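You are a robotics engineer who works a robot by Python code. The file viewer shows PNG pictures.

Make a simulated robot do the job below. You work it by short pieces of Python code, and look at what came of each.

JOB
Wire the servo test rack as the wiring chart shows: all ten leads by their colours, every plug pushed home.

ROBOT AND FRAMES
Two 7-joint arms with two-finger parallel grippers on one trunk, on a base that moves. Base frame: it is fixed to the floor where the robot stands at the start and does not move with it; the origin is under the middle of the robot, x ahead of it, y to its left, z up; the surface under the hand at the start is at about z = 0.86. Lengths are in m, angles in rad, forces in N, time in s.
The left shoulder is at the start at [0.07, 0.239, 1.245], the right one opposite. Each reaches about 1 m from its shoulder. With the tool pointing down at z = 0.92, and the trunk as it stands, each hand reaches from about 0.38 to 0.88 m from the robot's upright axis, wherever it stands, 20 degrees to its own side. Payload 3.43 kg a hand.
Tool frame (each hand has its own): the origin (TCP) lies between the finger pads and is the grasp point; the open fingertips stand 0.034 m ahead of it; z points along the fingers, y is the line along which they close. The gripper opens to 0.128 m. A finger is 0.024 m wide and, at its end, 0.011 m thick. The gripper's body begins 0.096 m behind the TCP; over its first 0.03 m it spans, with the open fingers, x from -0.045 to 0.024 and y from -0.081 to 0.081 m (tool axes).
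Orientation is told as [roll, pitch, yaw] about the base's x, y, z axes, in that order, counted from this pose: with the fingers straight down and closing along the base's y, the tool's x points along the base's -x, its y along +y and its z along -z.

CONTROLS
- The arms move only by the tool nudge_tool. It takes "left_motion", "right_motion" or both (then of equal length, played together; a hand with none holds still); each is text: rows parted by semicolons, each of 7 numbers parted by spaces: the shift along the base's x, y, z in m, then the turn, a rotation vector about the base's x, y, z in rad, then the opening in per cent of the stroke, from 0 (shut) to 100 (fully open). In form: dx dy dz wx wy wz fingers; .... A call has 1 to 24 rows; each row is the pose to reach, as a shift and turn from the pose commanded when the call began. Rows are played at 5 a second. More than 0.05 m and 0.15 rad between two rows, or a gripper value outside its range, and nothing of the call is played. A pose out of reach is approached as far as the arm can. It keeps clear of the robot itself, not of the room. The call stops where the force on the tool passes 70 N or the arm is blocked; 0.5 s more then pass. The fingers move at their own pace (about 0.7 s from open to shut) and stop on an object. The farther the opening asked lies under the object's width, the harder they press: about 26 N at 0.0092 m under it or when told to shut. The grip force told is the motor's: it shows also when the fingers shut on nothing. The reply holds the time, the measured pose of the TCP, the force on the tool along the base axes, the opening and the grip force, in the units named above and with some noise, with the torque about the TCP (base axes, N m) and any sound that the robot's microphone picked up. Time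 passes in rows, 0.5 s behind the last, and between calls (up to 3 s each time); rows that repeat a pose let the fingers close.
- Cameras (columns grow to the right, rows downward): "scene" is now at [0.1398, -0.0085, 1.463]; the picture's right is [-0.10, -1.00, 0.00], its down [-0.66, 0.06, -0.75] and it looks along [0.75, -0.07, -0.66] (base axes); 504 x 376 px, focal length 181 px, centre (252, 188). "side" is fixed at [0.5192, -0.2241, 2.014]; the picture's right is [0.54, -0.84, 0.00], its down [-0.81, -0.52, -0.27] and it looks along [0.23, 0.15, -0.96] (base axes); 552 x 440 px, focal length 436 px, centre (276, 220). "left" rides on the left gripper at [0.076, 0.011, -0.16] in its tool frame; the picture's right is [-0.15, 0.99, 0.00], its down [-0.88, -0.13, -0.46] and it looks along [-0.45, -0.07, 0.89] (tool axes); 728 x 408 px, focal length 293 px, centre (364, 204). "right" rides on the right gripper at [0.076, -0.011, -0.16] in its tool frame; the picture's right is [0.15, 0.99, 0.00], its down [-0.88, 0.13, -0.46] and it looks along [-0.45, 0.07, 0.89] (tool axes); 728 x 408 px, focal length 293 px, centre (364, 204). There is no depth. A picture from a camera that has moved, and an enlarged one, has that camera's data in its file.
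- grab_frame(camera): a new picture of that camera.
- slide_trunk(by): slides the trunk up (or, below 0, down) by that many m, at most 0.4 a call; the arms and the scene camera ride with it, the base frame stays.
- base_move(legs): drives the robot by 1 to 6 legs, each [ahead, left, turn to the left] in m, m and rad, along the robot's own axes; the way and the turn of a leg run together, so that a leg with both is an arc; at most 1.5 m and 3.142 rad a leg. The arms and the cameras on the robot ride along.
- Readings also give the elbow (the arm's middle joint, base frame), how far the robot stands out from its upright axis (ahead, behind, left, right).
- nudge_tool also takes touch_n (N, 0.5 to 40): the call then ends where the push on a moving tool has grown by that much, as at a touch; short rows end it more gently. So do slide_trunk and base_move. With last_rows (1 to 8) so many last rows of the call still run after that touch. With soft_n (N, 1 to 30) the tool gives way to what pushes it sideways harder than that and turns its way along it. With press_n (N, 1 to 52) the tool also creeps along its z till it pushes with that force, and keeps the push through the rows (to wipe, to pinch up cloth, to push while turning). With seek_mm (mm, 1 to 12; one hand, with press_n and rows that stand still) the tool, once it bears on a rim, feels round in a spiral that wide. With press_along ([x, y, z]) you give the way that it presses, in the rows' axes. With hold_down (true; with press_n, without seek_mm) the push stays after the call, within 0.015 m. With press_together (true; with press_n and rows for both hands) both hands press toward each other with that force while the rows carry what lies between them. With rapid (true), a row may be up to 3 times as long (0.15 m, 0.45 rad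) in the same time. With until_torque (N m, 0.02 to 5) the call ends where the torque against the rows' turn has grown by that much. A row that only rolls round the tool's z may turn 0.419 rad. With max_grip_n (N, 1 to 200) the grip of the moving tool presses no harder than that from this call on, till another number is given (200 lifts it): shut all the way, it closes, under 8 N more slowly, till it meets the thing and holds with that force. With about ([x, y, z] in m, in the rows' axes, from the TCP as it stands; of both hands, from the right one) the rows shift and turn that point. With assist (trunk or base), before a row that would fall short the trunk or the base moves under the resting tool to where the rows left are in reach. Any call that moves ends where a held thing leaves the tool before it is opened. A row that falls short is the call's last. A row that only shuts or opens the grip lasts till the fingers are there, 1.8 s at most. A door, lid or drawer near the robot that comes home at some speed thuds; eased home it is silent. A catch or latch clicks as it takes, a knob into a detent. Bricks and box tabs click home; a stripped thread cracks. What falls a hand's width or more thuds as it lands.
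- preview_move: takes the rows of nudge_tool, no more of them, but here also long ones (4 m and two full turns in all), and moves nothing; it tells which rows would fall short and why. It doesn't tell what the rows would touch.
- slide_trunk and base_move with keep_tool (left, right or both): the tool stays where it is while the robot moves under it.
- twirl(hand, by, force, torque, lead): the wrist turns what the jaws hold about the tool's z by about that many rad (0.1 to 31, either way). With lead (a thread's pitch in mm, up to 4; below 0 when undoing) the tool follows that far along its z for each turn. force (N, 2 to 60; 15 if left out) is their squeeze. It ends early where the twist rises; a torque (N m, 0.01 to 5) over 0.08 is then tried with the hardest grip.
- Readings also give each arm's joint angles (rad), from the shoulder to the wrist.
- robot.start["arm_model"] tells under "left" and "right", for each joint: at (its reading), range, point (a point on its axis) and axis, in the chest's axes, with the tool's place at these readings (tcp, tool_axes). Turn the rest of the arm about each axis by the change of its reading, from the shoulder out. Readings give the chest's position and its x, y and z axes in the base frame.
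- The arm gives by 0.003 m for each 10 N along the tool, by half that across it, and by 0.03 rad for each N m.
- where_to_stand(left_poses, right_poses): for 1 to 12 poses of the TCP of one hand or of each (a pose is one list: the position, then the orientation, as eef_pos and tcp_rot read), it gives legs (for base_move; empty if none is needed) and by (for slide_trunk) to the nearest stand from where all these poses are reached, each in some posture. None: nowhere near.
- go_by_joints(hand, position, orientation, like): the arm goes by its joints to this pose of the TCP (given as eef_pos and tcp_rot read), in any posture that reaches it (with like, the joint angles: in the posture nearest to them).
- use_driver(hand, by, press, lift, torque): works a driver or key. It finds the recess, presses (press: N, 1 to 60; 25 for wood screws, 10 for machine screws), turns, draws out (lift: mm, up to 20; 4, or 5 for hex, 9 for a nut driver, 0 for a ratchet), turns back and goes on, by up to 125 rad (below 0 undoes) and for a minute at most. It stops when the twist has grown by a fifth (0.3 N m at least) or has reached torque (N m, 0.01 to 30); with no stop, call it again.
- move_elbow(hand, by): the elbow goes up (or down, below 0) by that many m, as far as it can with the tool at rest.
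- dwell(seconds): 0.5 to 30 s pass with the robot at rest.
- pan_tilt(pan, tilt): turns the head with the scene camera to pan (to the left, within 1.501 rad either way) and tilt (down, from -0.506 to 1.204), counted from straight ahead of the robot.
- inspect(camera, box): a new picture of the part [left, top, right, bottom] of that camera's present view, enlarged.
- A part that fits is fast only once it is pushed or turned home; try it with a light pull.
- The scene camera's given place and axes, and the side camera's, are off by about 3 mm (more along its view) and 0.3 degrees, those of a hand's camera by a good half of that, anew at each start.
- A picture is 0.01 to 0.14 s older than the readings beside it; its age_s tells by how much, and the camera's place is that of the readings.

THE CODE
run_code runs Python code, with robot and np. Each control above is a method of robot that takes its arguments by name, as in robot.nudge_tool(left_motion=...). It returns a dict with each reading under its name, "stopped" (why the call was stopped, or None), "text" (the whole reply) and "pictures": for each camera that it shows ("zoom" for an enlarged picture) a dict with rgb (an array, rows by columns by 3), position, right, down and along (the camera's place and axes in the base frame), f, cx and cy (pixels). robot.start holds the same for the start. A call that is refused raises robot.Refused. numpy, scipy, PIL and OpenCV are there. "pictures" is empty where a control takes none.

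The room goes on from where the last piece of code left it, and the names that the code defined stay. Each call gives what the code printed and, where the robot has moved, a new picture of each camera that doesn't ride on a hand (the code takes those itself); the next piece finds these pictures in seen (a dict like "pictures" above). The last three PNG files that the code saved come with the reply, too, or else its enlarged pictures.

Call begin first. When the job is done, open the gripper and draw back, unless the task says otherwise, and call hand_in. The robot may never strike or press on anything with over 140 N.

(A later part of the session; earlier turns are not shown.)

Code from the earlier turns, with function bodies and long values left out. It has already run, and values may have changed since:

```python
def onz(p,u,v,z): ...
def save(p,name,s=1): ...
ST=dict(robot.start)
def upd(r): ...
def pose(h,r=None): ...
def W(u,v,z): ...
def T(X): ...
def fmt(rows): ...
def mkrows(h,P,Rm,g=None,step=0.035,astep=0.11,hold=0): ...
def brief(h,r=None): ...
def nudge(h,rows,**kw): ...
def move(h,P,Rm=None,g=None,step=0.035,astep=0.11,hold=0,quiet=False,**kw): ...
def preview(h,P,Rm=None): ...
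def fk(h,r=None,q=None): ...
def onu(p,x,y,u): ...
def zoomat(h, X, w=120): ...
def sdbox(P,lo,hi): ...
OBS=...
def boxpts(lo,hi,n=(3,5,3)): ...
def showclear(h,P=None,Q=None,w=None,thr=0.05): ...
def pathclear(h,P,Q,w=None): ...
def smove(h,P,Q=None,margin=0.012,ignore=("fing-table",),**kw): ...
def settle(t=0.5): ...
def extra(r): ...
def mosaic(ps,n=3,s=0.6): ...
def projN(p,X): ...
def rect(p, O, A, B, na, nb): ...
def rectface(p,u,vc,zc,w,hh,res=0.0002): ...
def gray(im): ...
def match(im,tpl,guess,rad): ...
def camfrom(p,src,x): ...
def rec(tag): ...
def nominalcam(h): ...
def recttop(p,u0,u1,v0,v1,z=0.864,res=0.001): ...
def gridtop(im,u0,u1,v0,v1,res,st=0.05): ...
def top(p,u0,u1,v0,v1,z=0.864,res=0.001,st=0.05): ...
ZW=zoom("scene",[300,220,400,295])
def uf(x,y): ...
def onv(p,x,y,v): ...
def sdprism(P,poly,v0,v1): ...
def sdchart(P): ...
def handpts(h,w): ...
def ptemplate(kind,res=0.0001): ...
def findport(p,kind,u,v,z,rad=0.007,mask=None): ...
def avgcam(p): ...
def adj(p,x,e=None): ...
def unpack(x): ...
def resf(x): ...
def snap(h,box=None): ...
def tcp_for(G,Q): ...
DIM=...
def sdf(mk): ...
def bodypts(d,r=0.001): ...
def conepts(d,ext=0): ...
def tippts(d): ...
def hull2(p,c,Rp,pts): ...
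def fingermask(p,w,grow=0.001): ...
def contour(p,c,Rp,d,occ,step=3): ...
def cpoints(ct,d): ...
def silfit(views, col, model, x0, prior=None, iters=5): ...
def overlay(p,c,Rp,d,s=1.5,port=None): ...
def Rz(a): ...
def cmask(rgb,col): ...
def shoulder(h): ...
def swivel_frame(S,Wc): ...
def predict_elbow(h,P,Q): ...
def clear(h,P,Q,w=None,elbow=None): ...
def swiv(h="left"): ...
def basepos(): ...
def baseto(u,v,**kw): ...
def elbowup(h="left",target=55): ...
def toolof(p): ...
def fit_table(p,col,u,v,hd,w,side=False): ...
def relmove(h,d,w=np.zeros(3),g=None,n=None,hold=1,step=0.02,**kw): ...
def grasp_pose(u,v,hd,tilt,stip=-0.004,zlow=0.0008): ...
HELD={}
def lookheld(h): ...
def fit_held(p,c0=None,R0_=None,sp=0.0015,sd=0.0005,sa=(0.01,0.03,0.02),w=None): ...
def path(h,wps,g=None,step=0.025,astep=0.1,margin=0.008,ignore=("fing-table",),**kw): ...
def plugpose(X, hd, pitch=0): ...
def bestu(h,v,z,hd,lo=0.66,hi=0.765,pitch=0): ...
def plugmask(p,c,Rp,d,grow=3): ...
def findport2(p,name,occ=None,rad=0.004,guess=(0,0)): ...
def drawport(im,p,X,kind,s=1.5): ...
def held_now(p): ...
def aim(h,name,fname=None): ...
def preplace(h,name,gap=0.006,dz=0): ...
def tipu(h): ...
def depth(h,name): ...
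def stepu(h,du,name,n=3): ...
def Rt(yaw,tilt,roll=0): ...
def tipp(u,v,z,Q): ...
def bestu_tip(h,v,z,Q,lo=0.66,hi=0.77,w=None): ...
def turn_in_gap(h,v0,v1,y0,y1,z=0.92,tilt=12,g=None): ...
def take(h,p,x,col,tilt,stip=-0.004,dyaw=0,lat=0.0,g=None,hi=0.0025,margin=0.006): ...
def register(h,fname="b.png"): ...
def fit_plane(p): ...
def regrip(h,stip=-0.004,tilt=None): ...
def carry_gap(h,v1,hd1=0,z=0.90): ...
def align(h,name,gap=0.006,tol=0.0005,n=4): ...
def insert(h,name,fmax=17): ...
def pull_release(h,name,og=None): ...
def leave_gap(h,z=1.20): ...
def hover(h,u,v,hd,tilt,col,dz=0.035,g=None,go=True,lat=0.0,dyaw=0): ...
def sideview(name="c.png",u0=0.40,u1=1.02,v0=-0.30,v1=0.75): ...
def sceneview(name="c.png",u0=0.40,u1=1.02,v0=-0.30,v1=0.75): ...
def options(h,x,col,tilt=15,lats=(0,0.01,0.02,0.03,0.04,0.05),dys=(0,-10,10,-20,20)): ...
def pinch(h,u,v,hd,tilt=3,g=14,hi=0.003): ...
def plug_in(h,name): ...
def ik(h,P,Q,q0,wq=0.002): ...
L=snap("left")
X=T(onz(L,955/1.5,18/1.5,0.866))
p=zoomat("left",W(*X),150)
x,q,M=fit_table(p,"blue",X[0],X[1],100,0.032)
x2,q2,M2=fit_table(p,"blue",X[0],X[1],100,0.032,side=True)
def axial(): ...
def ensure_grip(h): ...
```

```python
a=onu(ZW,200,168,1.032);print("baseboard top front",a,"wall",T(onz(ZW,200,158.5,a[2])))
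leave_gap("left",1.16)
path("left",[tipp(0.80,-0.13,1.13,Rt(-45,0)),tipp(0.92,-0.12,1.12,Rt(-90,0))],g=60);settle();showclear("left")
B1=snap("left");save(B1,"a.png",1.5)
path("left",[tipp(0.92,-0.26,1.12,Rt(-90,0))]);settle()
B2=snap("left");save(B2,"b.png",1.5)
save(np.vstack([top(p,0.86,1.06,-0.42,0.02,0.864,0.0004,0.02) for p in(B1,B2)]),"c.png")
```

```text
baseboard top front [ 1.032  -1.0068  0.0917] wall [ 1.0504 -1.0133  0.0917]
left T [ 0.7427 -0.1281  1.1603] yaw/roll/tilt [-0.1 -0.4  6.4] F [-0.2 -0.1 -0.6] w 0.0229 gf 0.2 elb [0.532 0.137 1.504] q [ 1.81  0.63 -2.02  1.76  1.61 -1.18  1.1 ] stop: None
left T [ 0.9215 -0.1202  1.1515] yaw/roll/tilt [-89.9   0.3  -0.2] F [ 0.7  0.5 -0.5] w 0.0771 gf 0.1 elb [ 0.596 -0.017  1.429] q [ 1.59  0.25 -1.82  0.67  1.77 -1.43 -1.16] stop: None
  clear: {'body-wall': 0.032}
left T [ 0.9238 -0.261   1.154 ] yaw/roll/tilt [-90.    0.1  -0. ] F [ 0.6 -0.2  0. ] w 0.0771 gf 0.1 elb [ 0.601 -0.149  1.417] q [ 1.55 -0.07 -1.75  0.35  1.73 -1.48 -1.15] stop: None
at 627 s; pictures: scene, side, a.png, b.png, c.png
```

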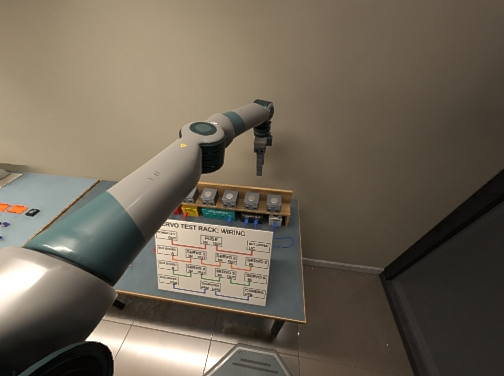

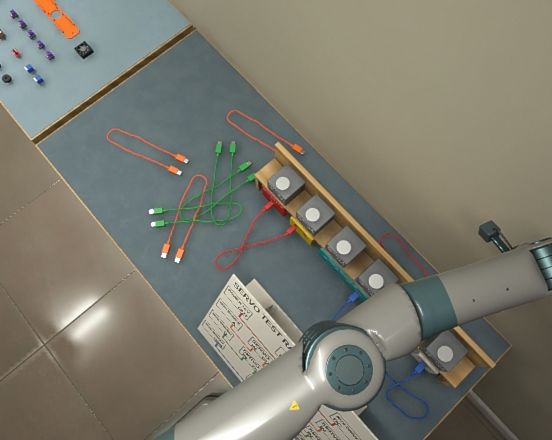

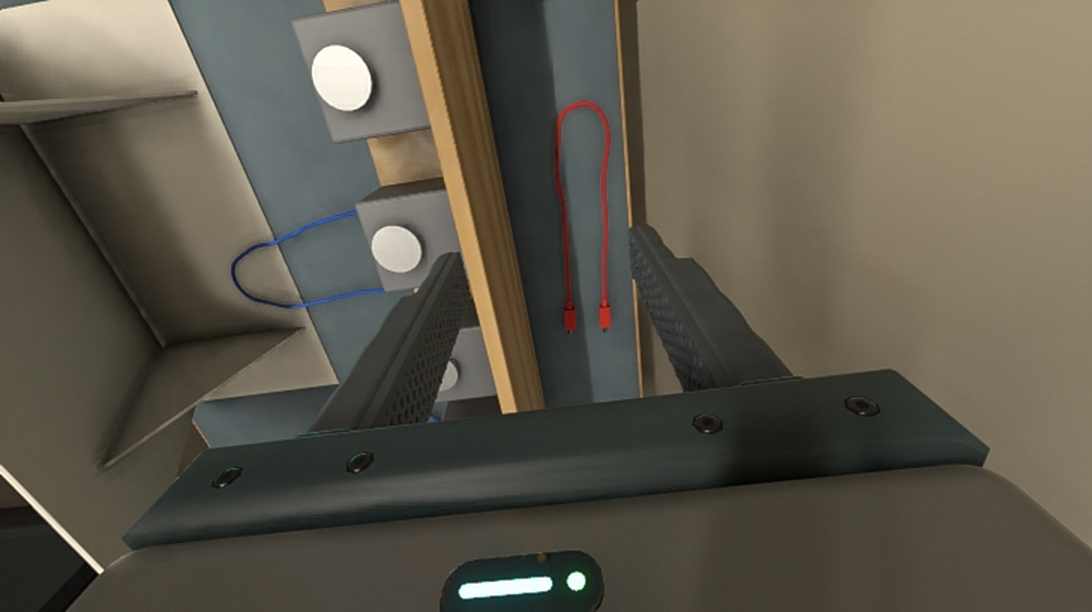

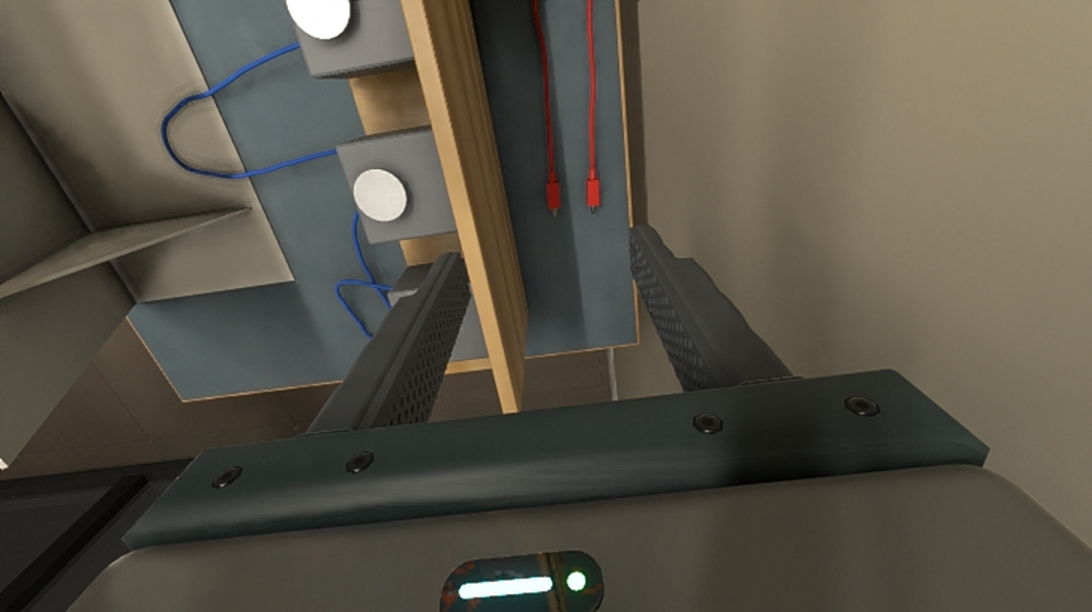

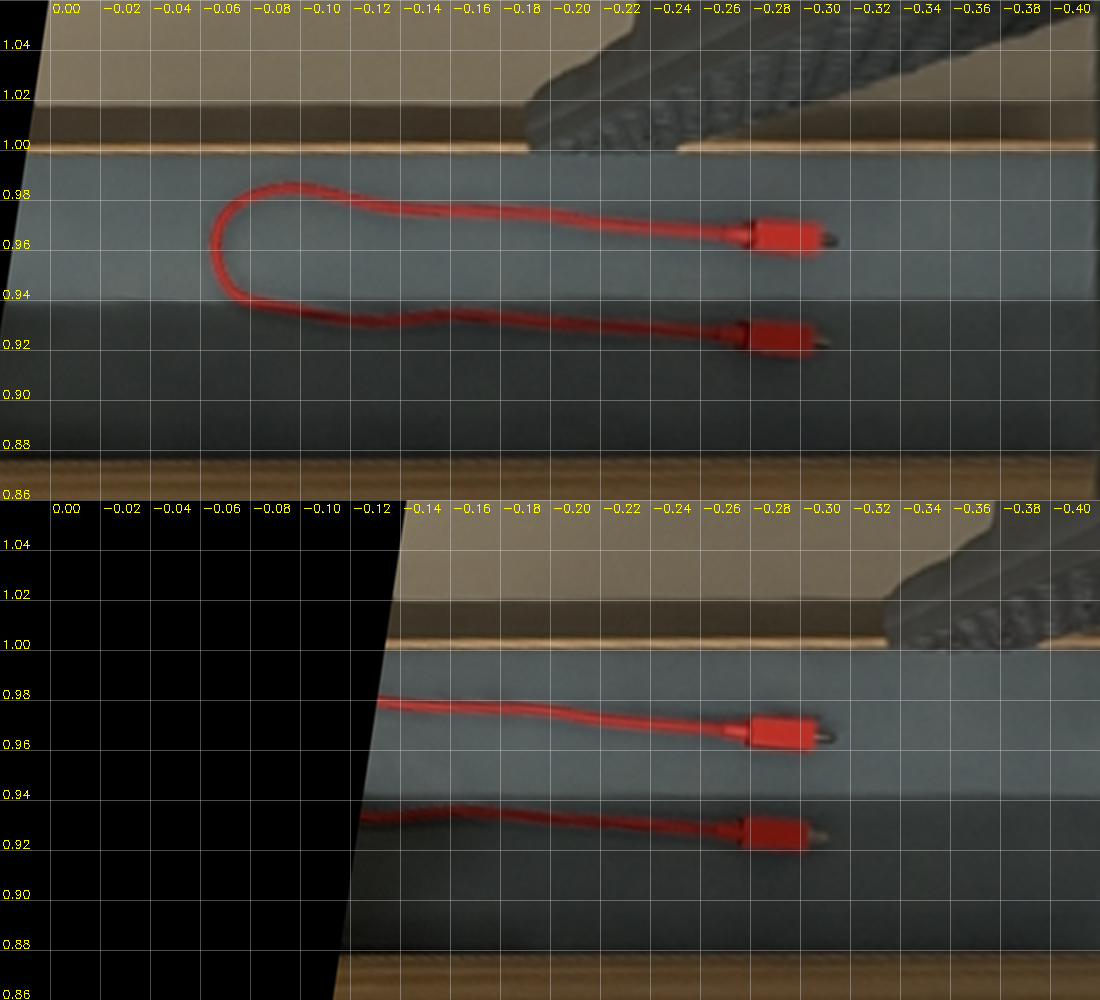

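```python
path("left",[tipp(0.80,-0.15,1.16,Rt(-90,0)),tipp(0.66,-0.10,1.20,Rt(-90,0))],g=14)
baseto(0.10,-0.07)
upd(robot.pan_tilt(pan=0.0,tilt=1.0))
s=snap("scene");save(s,"a.png",2)
preview("left",*tipp(0.66,0.17,1.20,Rt(-179,0)))
print(ST["stands out"])
```

```text
left T [ 0.6575 -0.0983  1.2351] yaw/roll/tilt [-89.9   0.3  -0.1] F [-0.3  0.1  0.3] w 0.0178 gf 0.0 elb [0.487 0.192 1.522] q [ 1.89  0.78 -1.89  1.98  1.74 -1.4  -0.42] stop: None
base (array([ 0.1027, -0.0742]), np.float64(-0.00047396594087895094)) None
every row is in reach
[0.618, 0.299, 0.597, 0.744]
at 635 s; pictures: scene, side, a.png
```

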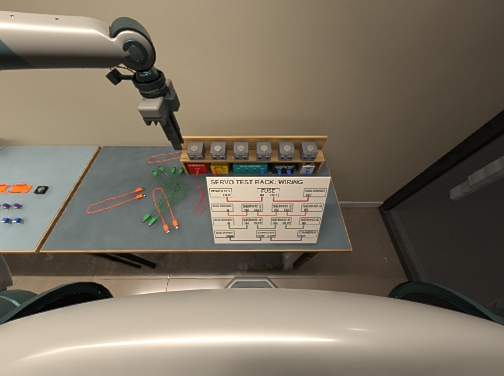

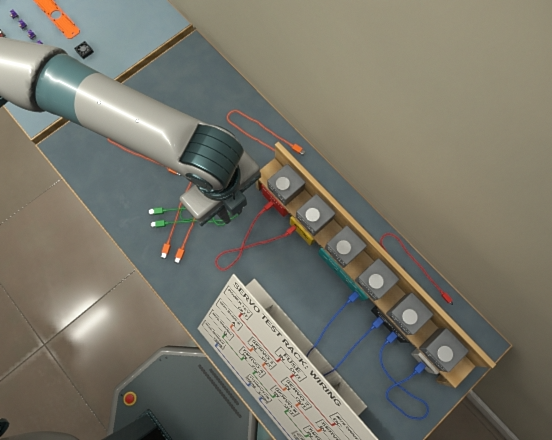

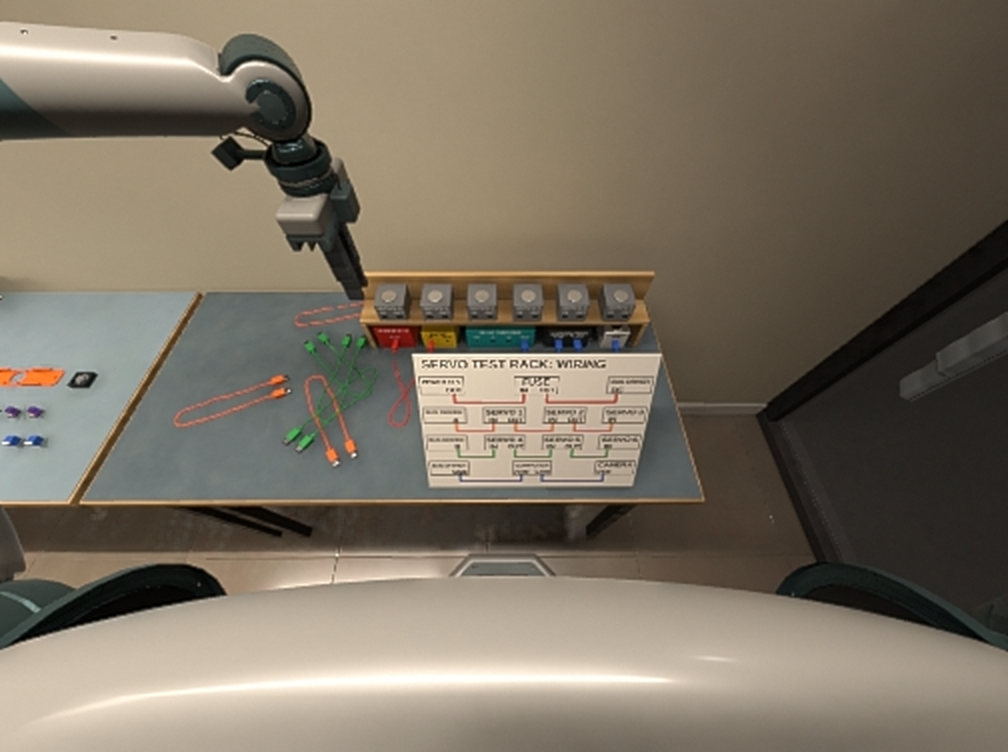

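```python
upd(robot.pan_tilt(pan=0.0,tilt=0.85))
path("left",[tipp(0.66,0.14,1.20,Rt(-180,0))])
baseto(0.24,-0.07)
WALL=1.048
OBS["rack"]=lambda P:np.minimum.reduce([sdbox(P,[0.793,-0.43,0.86],[0.880,0.275,0.97]),sdbox(P,[0.793,-0.378,0.96],[0.86,0.219,1.036]),sdbox(P,[0.866,-0.43,0.86],[0.880,0.275,1.056])])
_hp=handpts
def handpts(h,w):
    d=_hp(h,w);d["wrist"]=(np.array([[0,0,-.236]]),0.058);d["neck"]=(np.array([[0,0,-.175],[0,0,-.2]]),0.046);return d
for uu in (0.952,0.958):
  for tl in(-4,-6,-8):
    c=clear("left",*tipp(uu,-0.066,0.862,Rt(-180,tl)),w=0.022);print(uu,tl,{k:round(float(v),3) for k,v in c.items() if v<0.03 and "table" not in k})
preview("left",*tipp(0.955,-0.066,1.10,Rt(-180,-6)))
preview("left",*tipp(0.955,-0.066,0.862,Rt(-180,-6)))
print(ST["trunk travel left (down, up)"])
```

```text
left T [0.6592 0.1403 1.2342] yaw/roll/tilt [179.9   0.3   0.2] F [0.1 0.1 0.2] w 0.0178 gf 0.1 elb [0.494 0.438 1.506] q [ 1.83  0.75 -1.8   1.95  1.73 -1.45 -1.98] stop: None
base (array([ 0.2418, -0.0658]), np.float64(0.0015260340591210508)) None
0.952 -4 {'body-rack': 0.015, 'cam-wall': 0.005, 'neck-rack': 0.013}
0.952 -6 {'body-rack': 0.01, 'cam-wall': 0.013, 'wrist-rack': 0.028, 'neck-rack': 0.006}
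0.952 -8 {'body-rack': 0.004, 'cam-wall': 0.02, 'wrist-rack': 0.023, 'neck-rack': -0.001}
0.958 -4 {'body-rack': 0.021, 'cam-wall': -0.001, 'neck-rack': 0.019}
0.958 -6 {'body-rack': 0.016, 'cam-wall': 0.007, 'neck-rack': 0.012}
0.958 -8 {'body-rack': 0.01, 'cam-wall': 0.014, 'wrist-rack': 0.026, 'neck-rack': 0.005}
every row is in reach
every row is in reach
[-0.908, 0.032]
at 641 s; pictures: scene, side
```

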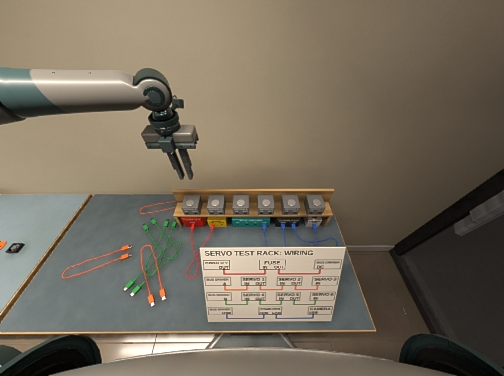

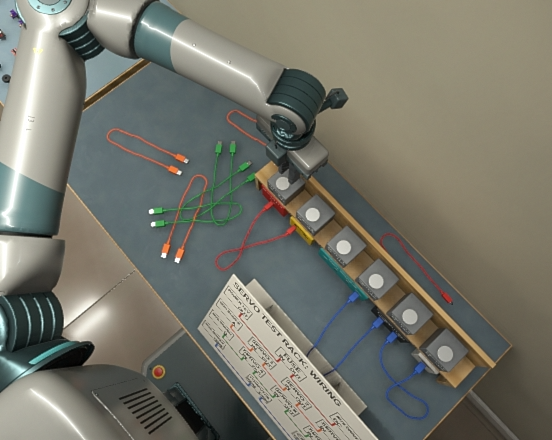

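```python
Q=Rt(-180,-6)
path("left",[tipp(0.90,-0.067,1.12,Q)],g=16);elbowup()
path("left",[tipp(0.955,-0.067,1.10,Q)],step=0.006,touch_n=3,margin=0.005);settle();showclear("left")
path("left",[tipp(0.955,-0.067,0.93,Q)],step=0.005,touch_n=3,margin=0.005);settle();showclear("left")
L=snap("left");save(L,"a.png",1.5);save(top(zoomat("left",W(0.955,-0.07,0.862),160),0.91,1.0,-0.12,-0.02,0.862,0.0002,0.01),"b.png")
```

```text
left T [ 0.9005 -0.0671  1.1513] yaw/roll/tilt [-179.9   -0.1   -5.7] F [-0.9 -0.1 -0.6] w 0.0208 gf 0.1 elb [0.734 0.237 1.454] q [ 1.64  0.22 -1.8   1.47  1.57 -1.33 -1.89] stop: None
swivel 53.4 [ 1.88  0.12 -2.19  1.47  1.88 -1.02 -1.94]
left T [ 0.9525 -0.0667  1.1336] yaw/roll/tilt [179.9   0.1  -5.9] F [ 1.   0.1 -0.3] w 0.0208 gf 0.2 elb [0.731 0.179 1.503] q [ 1.8   0.08 -2.17  1.25  1.91 -1.06 -2.1 ] stop: None
  clear: {'cam-wall': 0.008}
left T [ 0.9514 -0.0682  0.965 ] yaw/roll/tilt [-179.9   -0.1   -6.4] F [ 1.3 -1.1  0. ] w 0.0208 gf 0.1 elb [0.736 0.16  1.37 ] q [ 1.48  0.03 -2.15  1.06  1.68 -0.96 -2.09] stop: None
  clear: {'fing-rack': 0.048, 'body-rack': 0.016, 'cam-wall': 0.011}
at 657 s; pictures: scene, side, a.png, b.png
```

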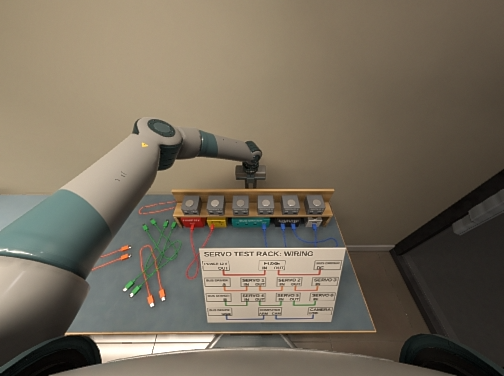

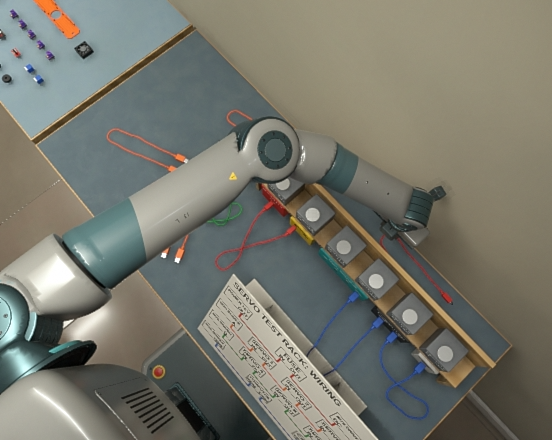

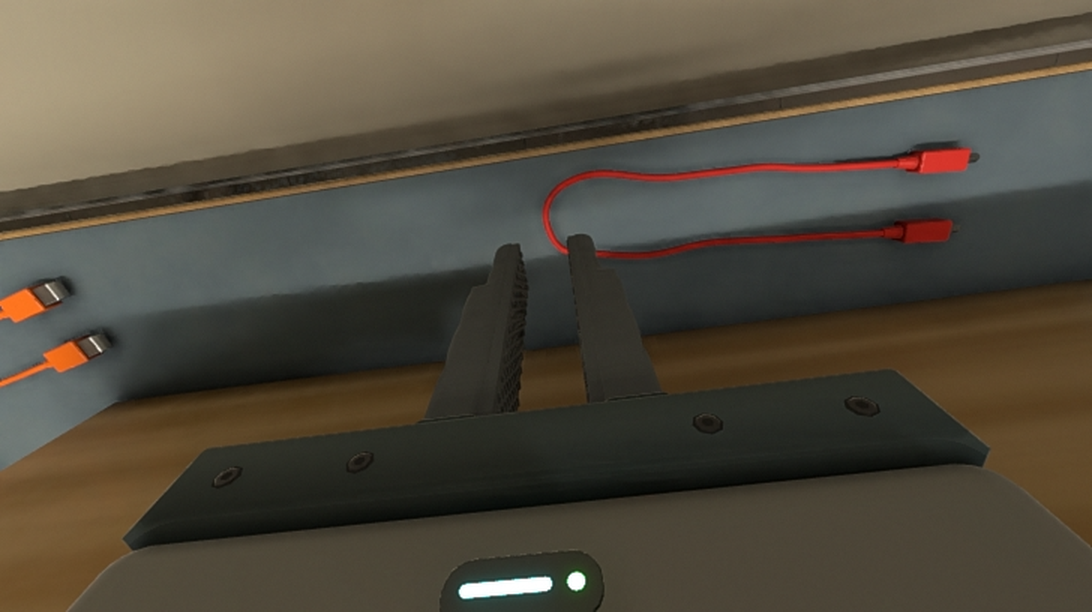

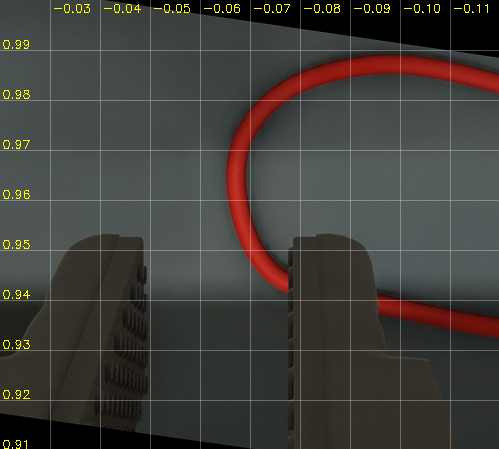

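```python
Q=Rt(-180,-6)
path("left",[tipp(0.957,-0.070,0.878,Q)],step=0.005,touch_n=3,margin=0.004);settle();showclear("left")
r=nudge("left",[[0,0,-0.002*k,0,0,0,16] for k in range(1,12)],touch_n=2.5);brief("left")
tipz=(pose("left")[0]+0.034*pose("left")[1][:,2])[2];print(tipz)
assert tipz<0.8645
nudge("left",[[0,0,0.0004,0,0,0,gg] for gg in (16,0,0)]);settle();brief("left")
save(zoomat("left",W(0.955,-0.07,0.862),160),"a.png",1.2)
assert 0.001<ST["left_gripper_width"]<0.007
path("left",[tipp(0.955,-0.070,0.90,Q),tipp(0.954,-0.08,0.98,Q),tipp(0.953,-0.11,1.10,Q)],step=0.008,margin=0.004);settle()
save(snap("left"),"b.png",1.5)
```

```text
left T [ 0.9543 -0.0695  0.9107] yaw/roll/tilt [180.    0.4  -6. ] F [ 0.5  1.4 -0.2] w 0.0208 gf 0.0 elb [0.723 0.144 1.325] q [ 1.36 -0.   -2.13  0.91  1.66 -0.93 -2.17] stop: None
  clear: {'fing-table': 0.015, 'body-rack': 0.015, 'cam-wall': 0.007, 'wrist-rack': 0.044, 'neck-rack': 0.017}
  | stopped in row 11 (left hand): the force on the tool changed by as much as was asked; the commanded pose now lies on the row's line, as far along as the tool got
left T [ 0.9533 -0.0683  0.8934] yaw/roll/tilt [-179.9    0.4   -6. ] F [-0.   0.4  0.6] w 0.0208 gf 0.1 elb [0.722 0.136 1.314] q [ 1.34 -0.02 -2.13  0.86  1.66 -0.92 -2.19] stop: stopped in row 11 (left hand): the force on the tool changed by as much as was asked; the commanded pose now lies on the row's line, as far along as the tool got
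0.8595880812754731
left T [ 0.9518 -0.0693  0.8958] yaw/roll/tilt [180.    0.3  -5.9] F [-0.3  0.6  0.9] w 0.0034 gf 25.9 elb [0.722 0.136 1.314] q [ 1.34 -0.02 -2.13  0.86  1.66 -0.93 -2.19] stop: None
left T [ 0.9495 -0.11    1.1326] yaw/roll/tilt [-179.9    0.2   -5.8] F [0.2 0.5 0.4] w 0.0033 gf 25.6 elb [0.735 0.16  1.47 ] q [ 1.7   0.04 -2.    1.17  1.78 -1.18 -2.05] stop: None
at 673 s; pictures: scene, side, a.png, b.png
```

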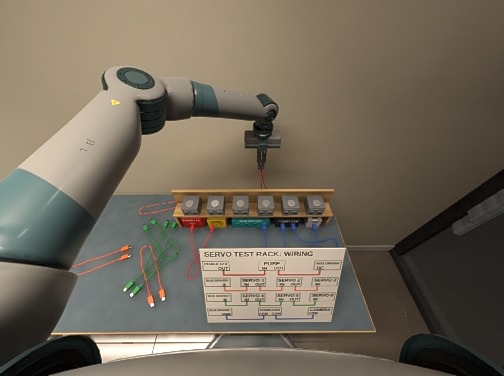

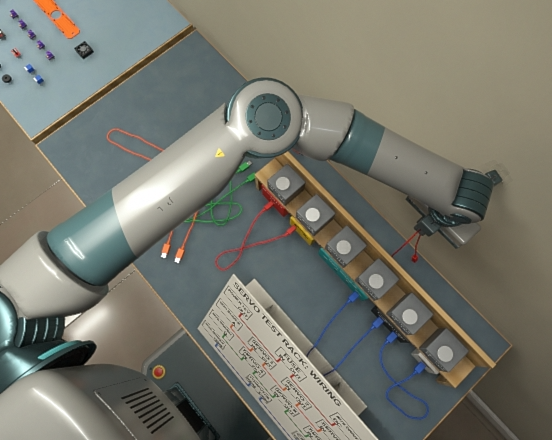

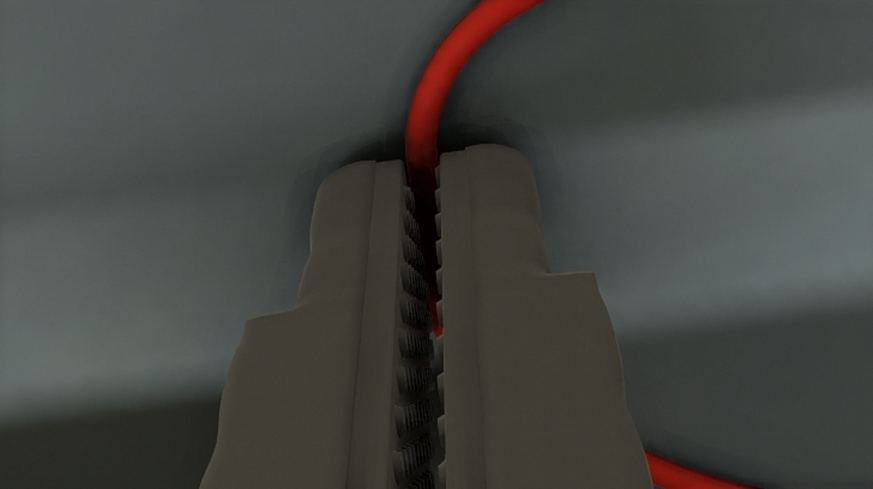

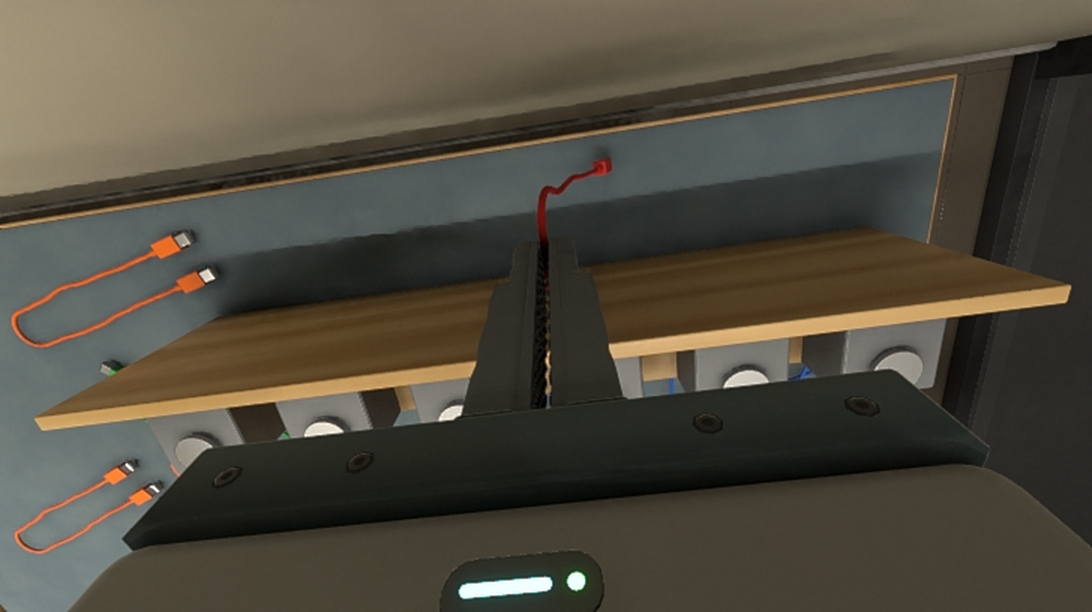

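```python
Q=Rt(-180,-6)
path("left",[tipp(0.95,-0.11,1.335,Q)],step=0.015,margin=0.004)
path("left",[tipp(0.82,-0.08,1.335,Q),tipp(0.69,-0.04,1.32,Q)],step=0.012,margin=0.004)
path("left",[tipp(0.69,-0.035,1.135,Q)],step=0.012);settle(2);showclear("left")
L=snap("left");save(L,"a.png",1.5);sideview("b.png",0.5,0.9,-0.3,0.3)
```

```text
left T [ 0.9461 -0.1112  1.3703] yaw/roll/tilt [-180.     0.1   -6.2] F [0.  0.  0.3] w 0.0033 gf 25.9 elb [0.705 0.158 1.6  ] q [ 1.99  0.04 -1.84  1.08  1.96 -1.49 -2.15] stop: None
left T [ 0.6862 -0.039   1.3529] yaw/roll/tilt [-179.9    0.    -5.8] F [ 0.1 -0.8 -1.1] w 0.0034 gf 26.1 elb [0.643 0.29  1.67 ] q [ 2.21  0.36 -1.81  2.12  1.99 -1.28 -1.5 ] stop: None
left T [ 0.685  -0.0362  1.1711] yaw/roll/tilt [-179.9   -0.2   -6.2] F [ 0.9 -0.2  0.2] w 0.0034 gf 26.3 elb [0.704 0.258 1.574] q [ 1.95  0.27 -2.06  2.23  1.53 -1.09 -1.23] stop: None
  clear: {}
at 691 s; pictures: scene, side, a.png, b.png
```

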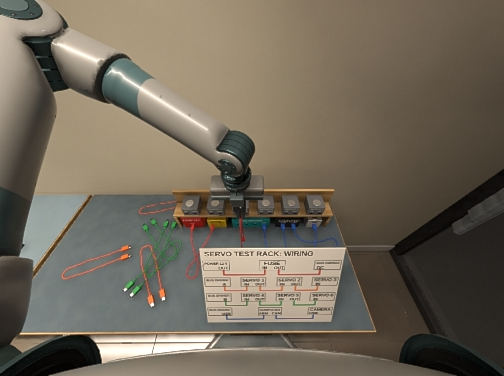

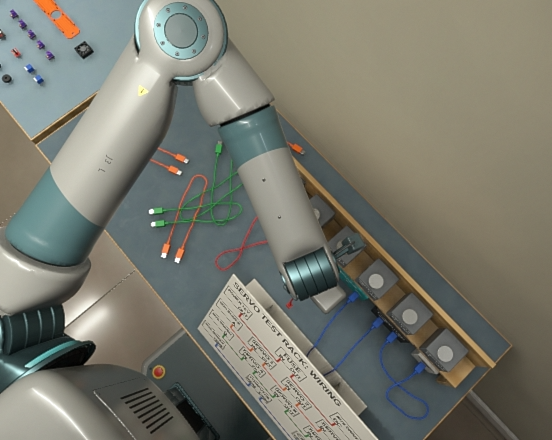

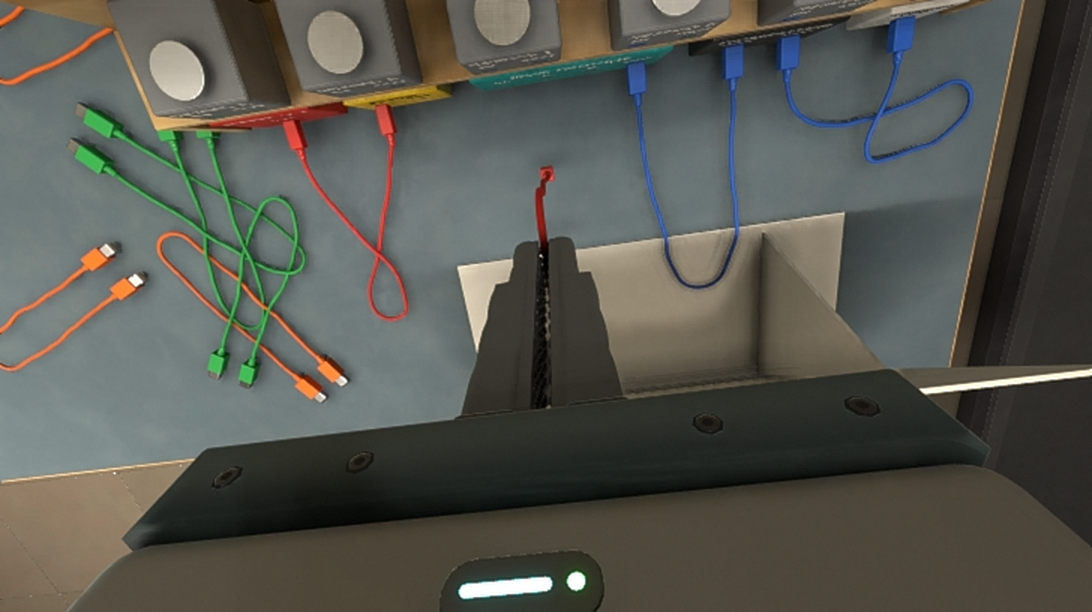

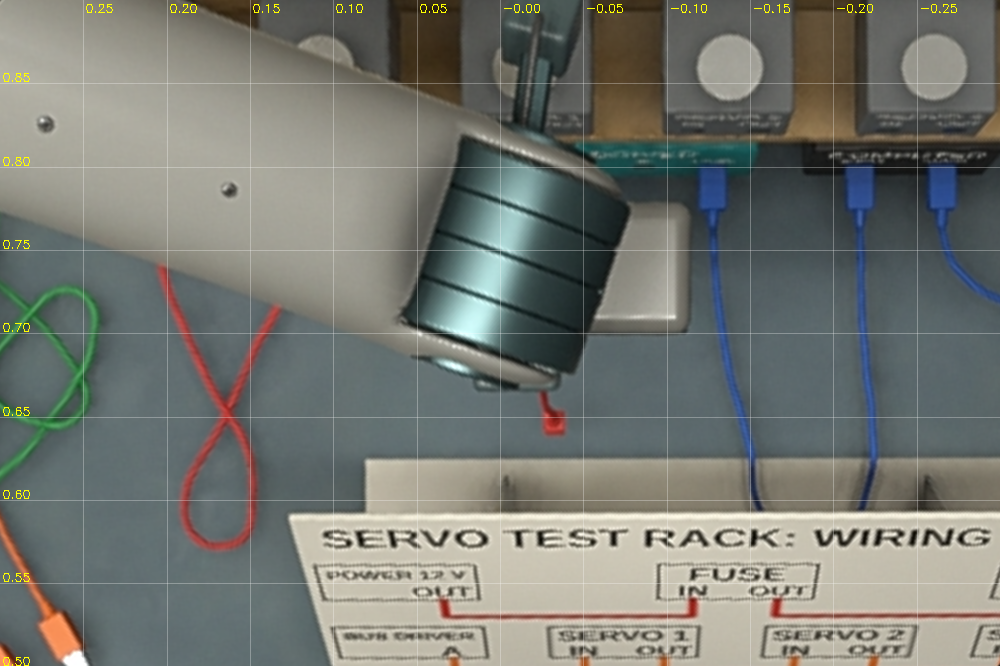

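```python
path("left",[tipp(0.695,-0.06,1.135,Rt(-120,0))],step=0.012,astep=0.05);settle(2)
sideview("b.png",0.5,0.9,-0.3,0.3)
Q=Rt(-120,0)
path("left",[tipp(0.695,-0.055,1.108,Q),tipp(0.695,0.0,1.085,Q),tipp(0.695,0.07,1.035,Q),tipp(0.695,0.13,0.97,Q),tipp(0.695,0.175,0.90,Q)],step=0.008);settle()
nudge("left",[[0,0,0,0,0,0,15]]*3+[[0,0,0.03,0,0,0,15],[0,0,0.06,0,0,0,40]])
path("left",[tipp(0.695,0.06,0.98,Rt(-90,5))],g=70);settle()
L=snap("left");save(L,"a.png",1.5);save(top(L,0.58,0.82,-0.16,0.20,0.866,0.0004,0.02),"c.png")
```

```text
left T [ 0.6945 -0.0603  1.1679] yaw/roll/tilt [-120.1   -0.1    0.4] F [ 0.5 -0.1 -0.4] w 0.0034 gf 25.6 elb [0.709 0.244 1.562] q [ 1.93  0.23 -2.05  2.09  1.7  -1.06 -0.36] stop: None
left T [0.6954 0.1754 0.9349] yaw/roll/tilt [-120.2    0.     0.1] F [-0.1  0.2 -0.3] w 0.0034 gf 25.5 elb [0.631 0.45  1.364] q [ 1.43  0.76 -2.18  2.04  1.09 -1.01 -0.64] stop: None
left T [0.6941 0.0629 1.0144] yaw/roll/tilt [-89.9   0.2   4.8] F [ 0.5 -0.6  0.8] w 0.0894 gf 0.0 elb [0.67  0.399 1.379] q [ 1.47  0.62 -1.99  2.15  1.21 -1.14  0.04] stop: None
at 714 s; pictures: scene, side, b.png, a.png, c.png
```

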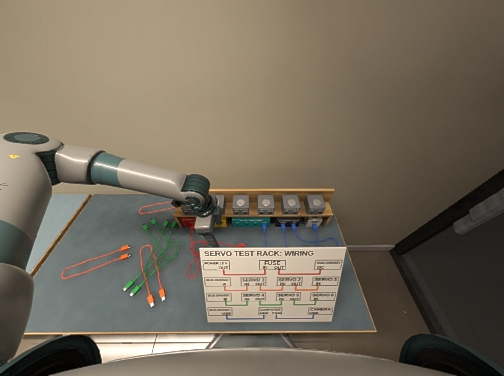

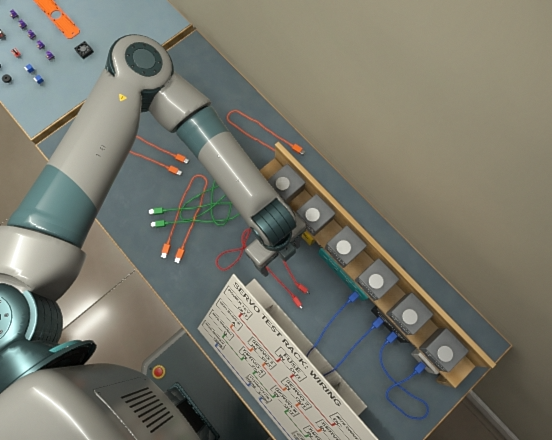

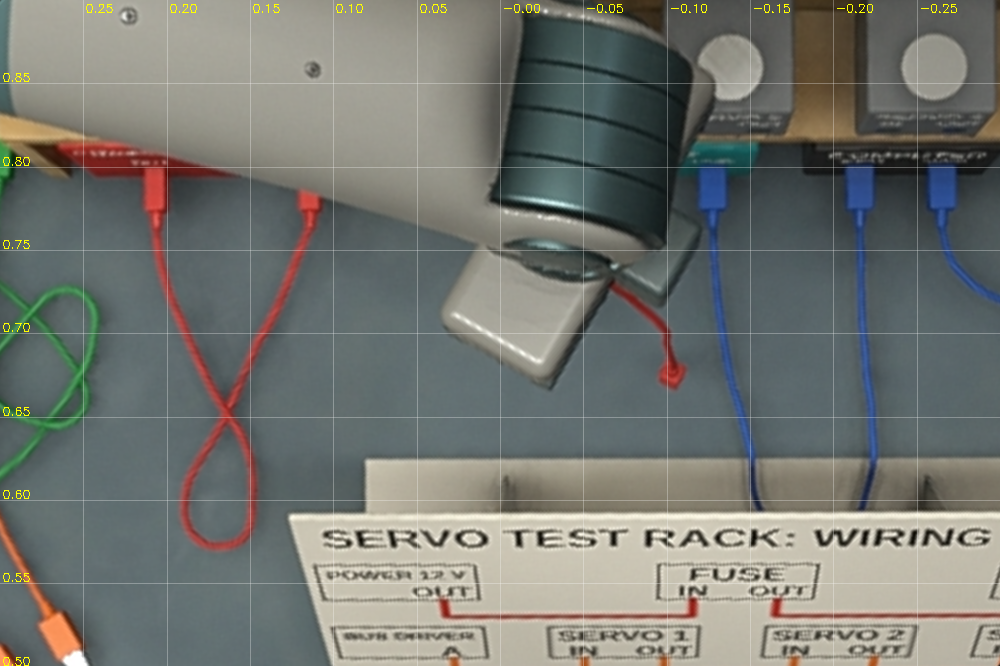

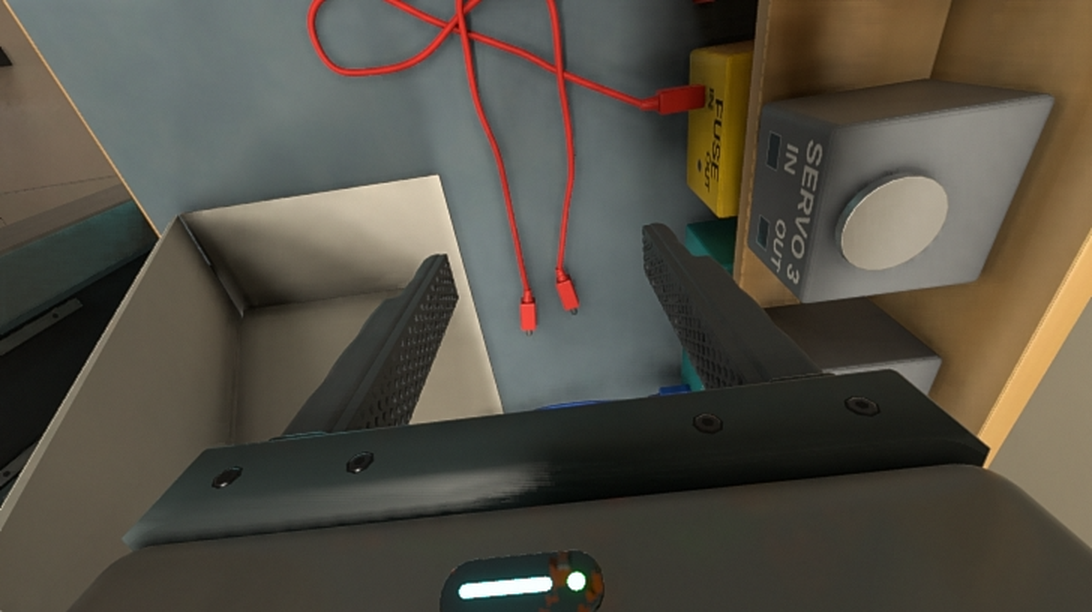

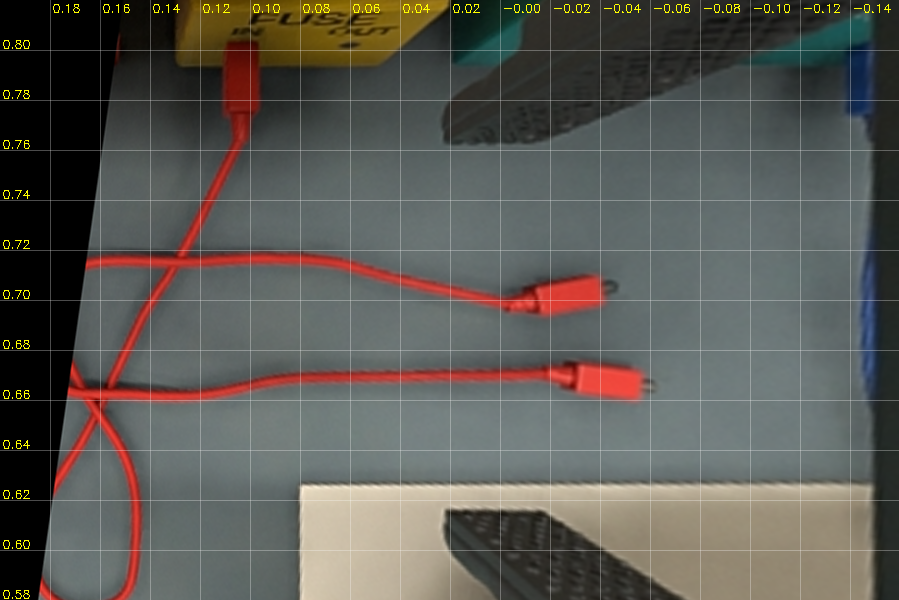

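```python
path("left",[tipp(0.685,-0.02,0.93,Rt(-92,12))],g=20);elbowup()
p,x=hover("left",0.667,-0.043,-96,15,"red",dz=0.03,g=19);showclear("left")
P2=take("left",p,x,"red",15)
ensure_grip("left")
carry_gap("left",-0.03,0,z=0.905)
path("left",[plugpose((0.752,-0.008,0.90),0)])
plug_in("left","DC")
```

```text
left T [ 0.6846 -0.0139  0.9637] yaw/roll/tilt [-91.8  -0.2  11.6] F [-0.1  0.5  0.3] w 0.0259 gf 0.0 elb [0.685 0.351 1.322] q [ 1.33  0.5  -1.97  2.04  1.11 -1.03  0.07] stop: None
swivel 53.0 [ 1.64  0.3  -2.39  2.05  1.1  -0.65  0.33]
left T [ 0.6677 -0.0301  0.9278] yaw/roll/tilt [-96.1   0.2  15. ] F [ 0.3  0.8 -0.4] w 0.0241 gf 0.0 elb [0.713 0.296 1.366] q [ 1.47  0.35 -2.3   2.    1.01 -0.7   0.22] stop: None
plug on table u,v,hd [ 0.6679 -0.0407] -97.0 q 0.85
  clear: {'fing-chart': 0.033, 'fing-table': 0.032, 'body-chart': 0.013, 'body-rack': 0.039, 'wrist-chart': 0.031, 'neck-chart': 0.038, 'fore-chart': 0.039}
  | stopped in row 9 (left hand): the force on the tool changed by as much as was asked; the commanded pose now lies on the row's line, as far along as the tool got
touch dz mm -0.7
left T [ 0.6709 -0.0285  0.8963] yaw/roll/tilt [-97.1   0.1  14.9] F [-0.4  0.5  0.4] w 0.0111 gf 26.7 elb [0.699 0.314 1.315] q [ 1.34  0.4  -2.19  1.94  1.02 -0.76  0.08] stop: None
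along its axis mm [-0.5   0.09] q 0.94
in hand: shift mm (plug axes) [-0.05  0.05 -0.  ] turn deg [ 0.  -0.6 -0.2] q 0.96
axial mm 3.5 w 0.0111
left T [ 0.7432 -0.0283  0.9361] yaw/roll/tilt [ 0.3  0.  15. ] F [-0.1 -0.1 -0.9] w 0.0112 gf 26.5 elb [0.672 0.304 1.238] q [ 1.1   0.39 -1.75  1.93  0.77 -1.43  1.67] stop: None
left T [ 0.7389 -0.0097  0.9303] yaw/roll/tilt [ 0.3  0.1 15. ] F [-0.3  0.2 -0.3] w 0.0112 gf 26.1 elb [0.664 0.321 1.236] q [ 1.09  0.43 -1.76  1.95  0.75 -1.42  1.66] stop: None
left T [ 0.7539 -0.0063  0.9227] yaw/roll/tilt [-0.3 -0.1 15.2] F [-0.2 -0.4  0.6] w 0.0112 gf 26.8 elb [0.662 0.321 1.235] q [ 1.09  0.43 -1.76  1.91  0.74 -1.38  1.62] stop: None
  clear: {'fing-rack': 0.018, 'fing-table': 0.027, 'body-rack': 0.021}
in hand: shift mm (plug axes) [-0.04  0.16 -0.09] turn deg [-0.   0.4 -0. ] q 1.0
DC port-tip mm [ 6.71 -0.92 -1.2 ] seen vs map [-0.6  0.1] score 50 yaw/pitch/roll [-0.1  0.9 -0.2]
in hand: shift mm (plug axes) [-0.06  0.14 -0.08] turn deg [-0.   0.1 -0. ] q 1.0
DC port-tip mm [4.99 0.13 1.08] seen vs map [0.3 1. ] score 45 yaw/pitch/roll [-0.1 -0.2 -0.1]
in hand: shift mm (plug axes) [-0.04  0.15 -0.09] turn deg [-0.   0.2  0. ] q 1.0
DC port-tip mm [ 6.48 -1.08  0.52] seen vs map [ 0.1 -0.2] score 50 yaw/pitch/roll [-0.1 -0.2 -0.1]
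in hand: shift mm (plug axes) [-0.05  0.08 -0.08] turn deg [-0.   0.1 -0.2] q 1.0
DC port-tip mm [ 6.35  0.15 -0.44] seen vs map [-0.4  0.6] score 43 yaw/pitch/roll [-0.3 -0.3 -0. ]
first stop: depth 3.3 F [-3.9 -0.5 -2.3]
  du 0.0015 depth 2.9 F [-5.2 -0.4 -1.6]
  du 0.0015 depth 4.2 F [-7.7 -0.1 -2.8]
  du 0.0015 depth 4.9 F [-9.4 -0.2 -1.8]
  du 0.0015 depth 7.7 F [-8.   0.7  0.3]
  | heard: snap
  du 0.0015 depth 9.0 F [-7.8  0.3 -1. ]
  du 0.0012 depth 9.4 F [-10.4   0.3   0.9]
  du 0.0012 depth 9.5 F [-12.3   2.    0.9]
  du -0.003 depth 9.5 F [-7.8  1.4 -1.3]
  du -0.003 depth 9.4 F [-1.3 -0.2 -0.7]
  du -0.0012 depth 9.3 F [ 2.5 -0.9 -1.4]
  du 0.001 depth 9.3 F [1.4 0.1 0.1]
pull test 9.5 9.3 True
OK DC
at 747 s; pictures: scene, side, a.png, b.png, c.png
```

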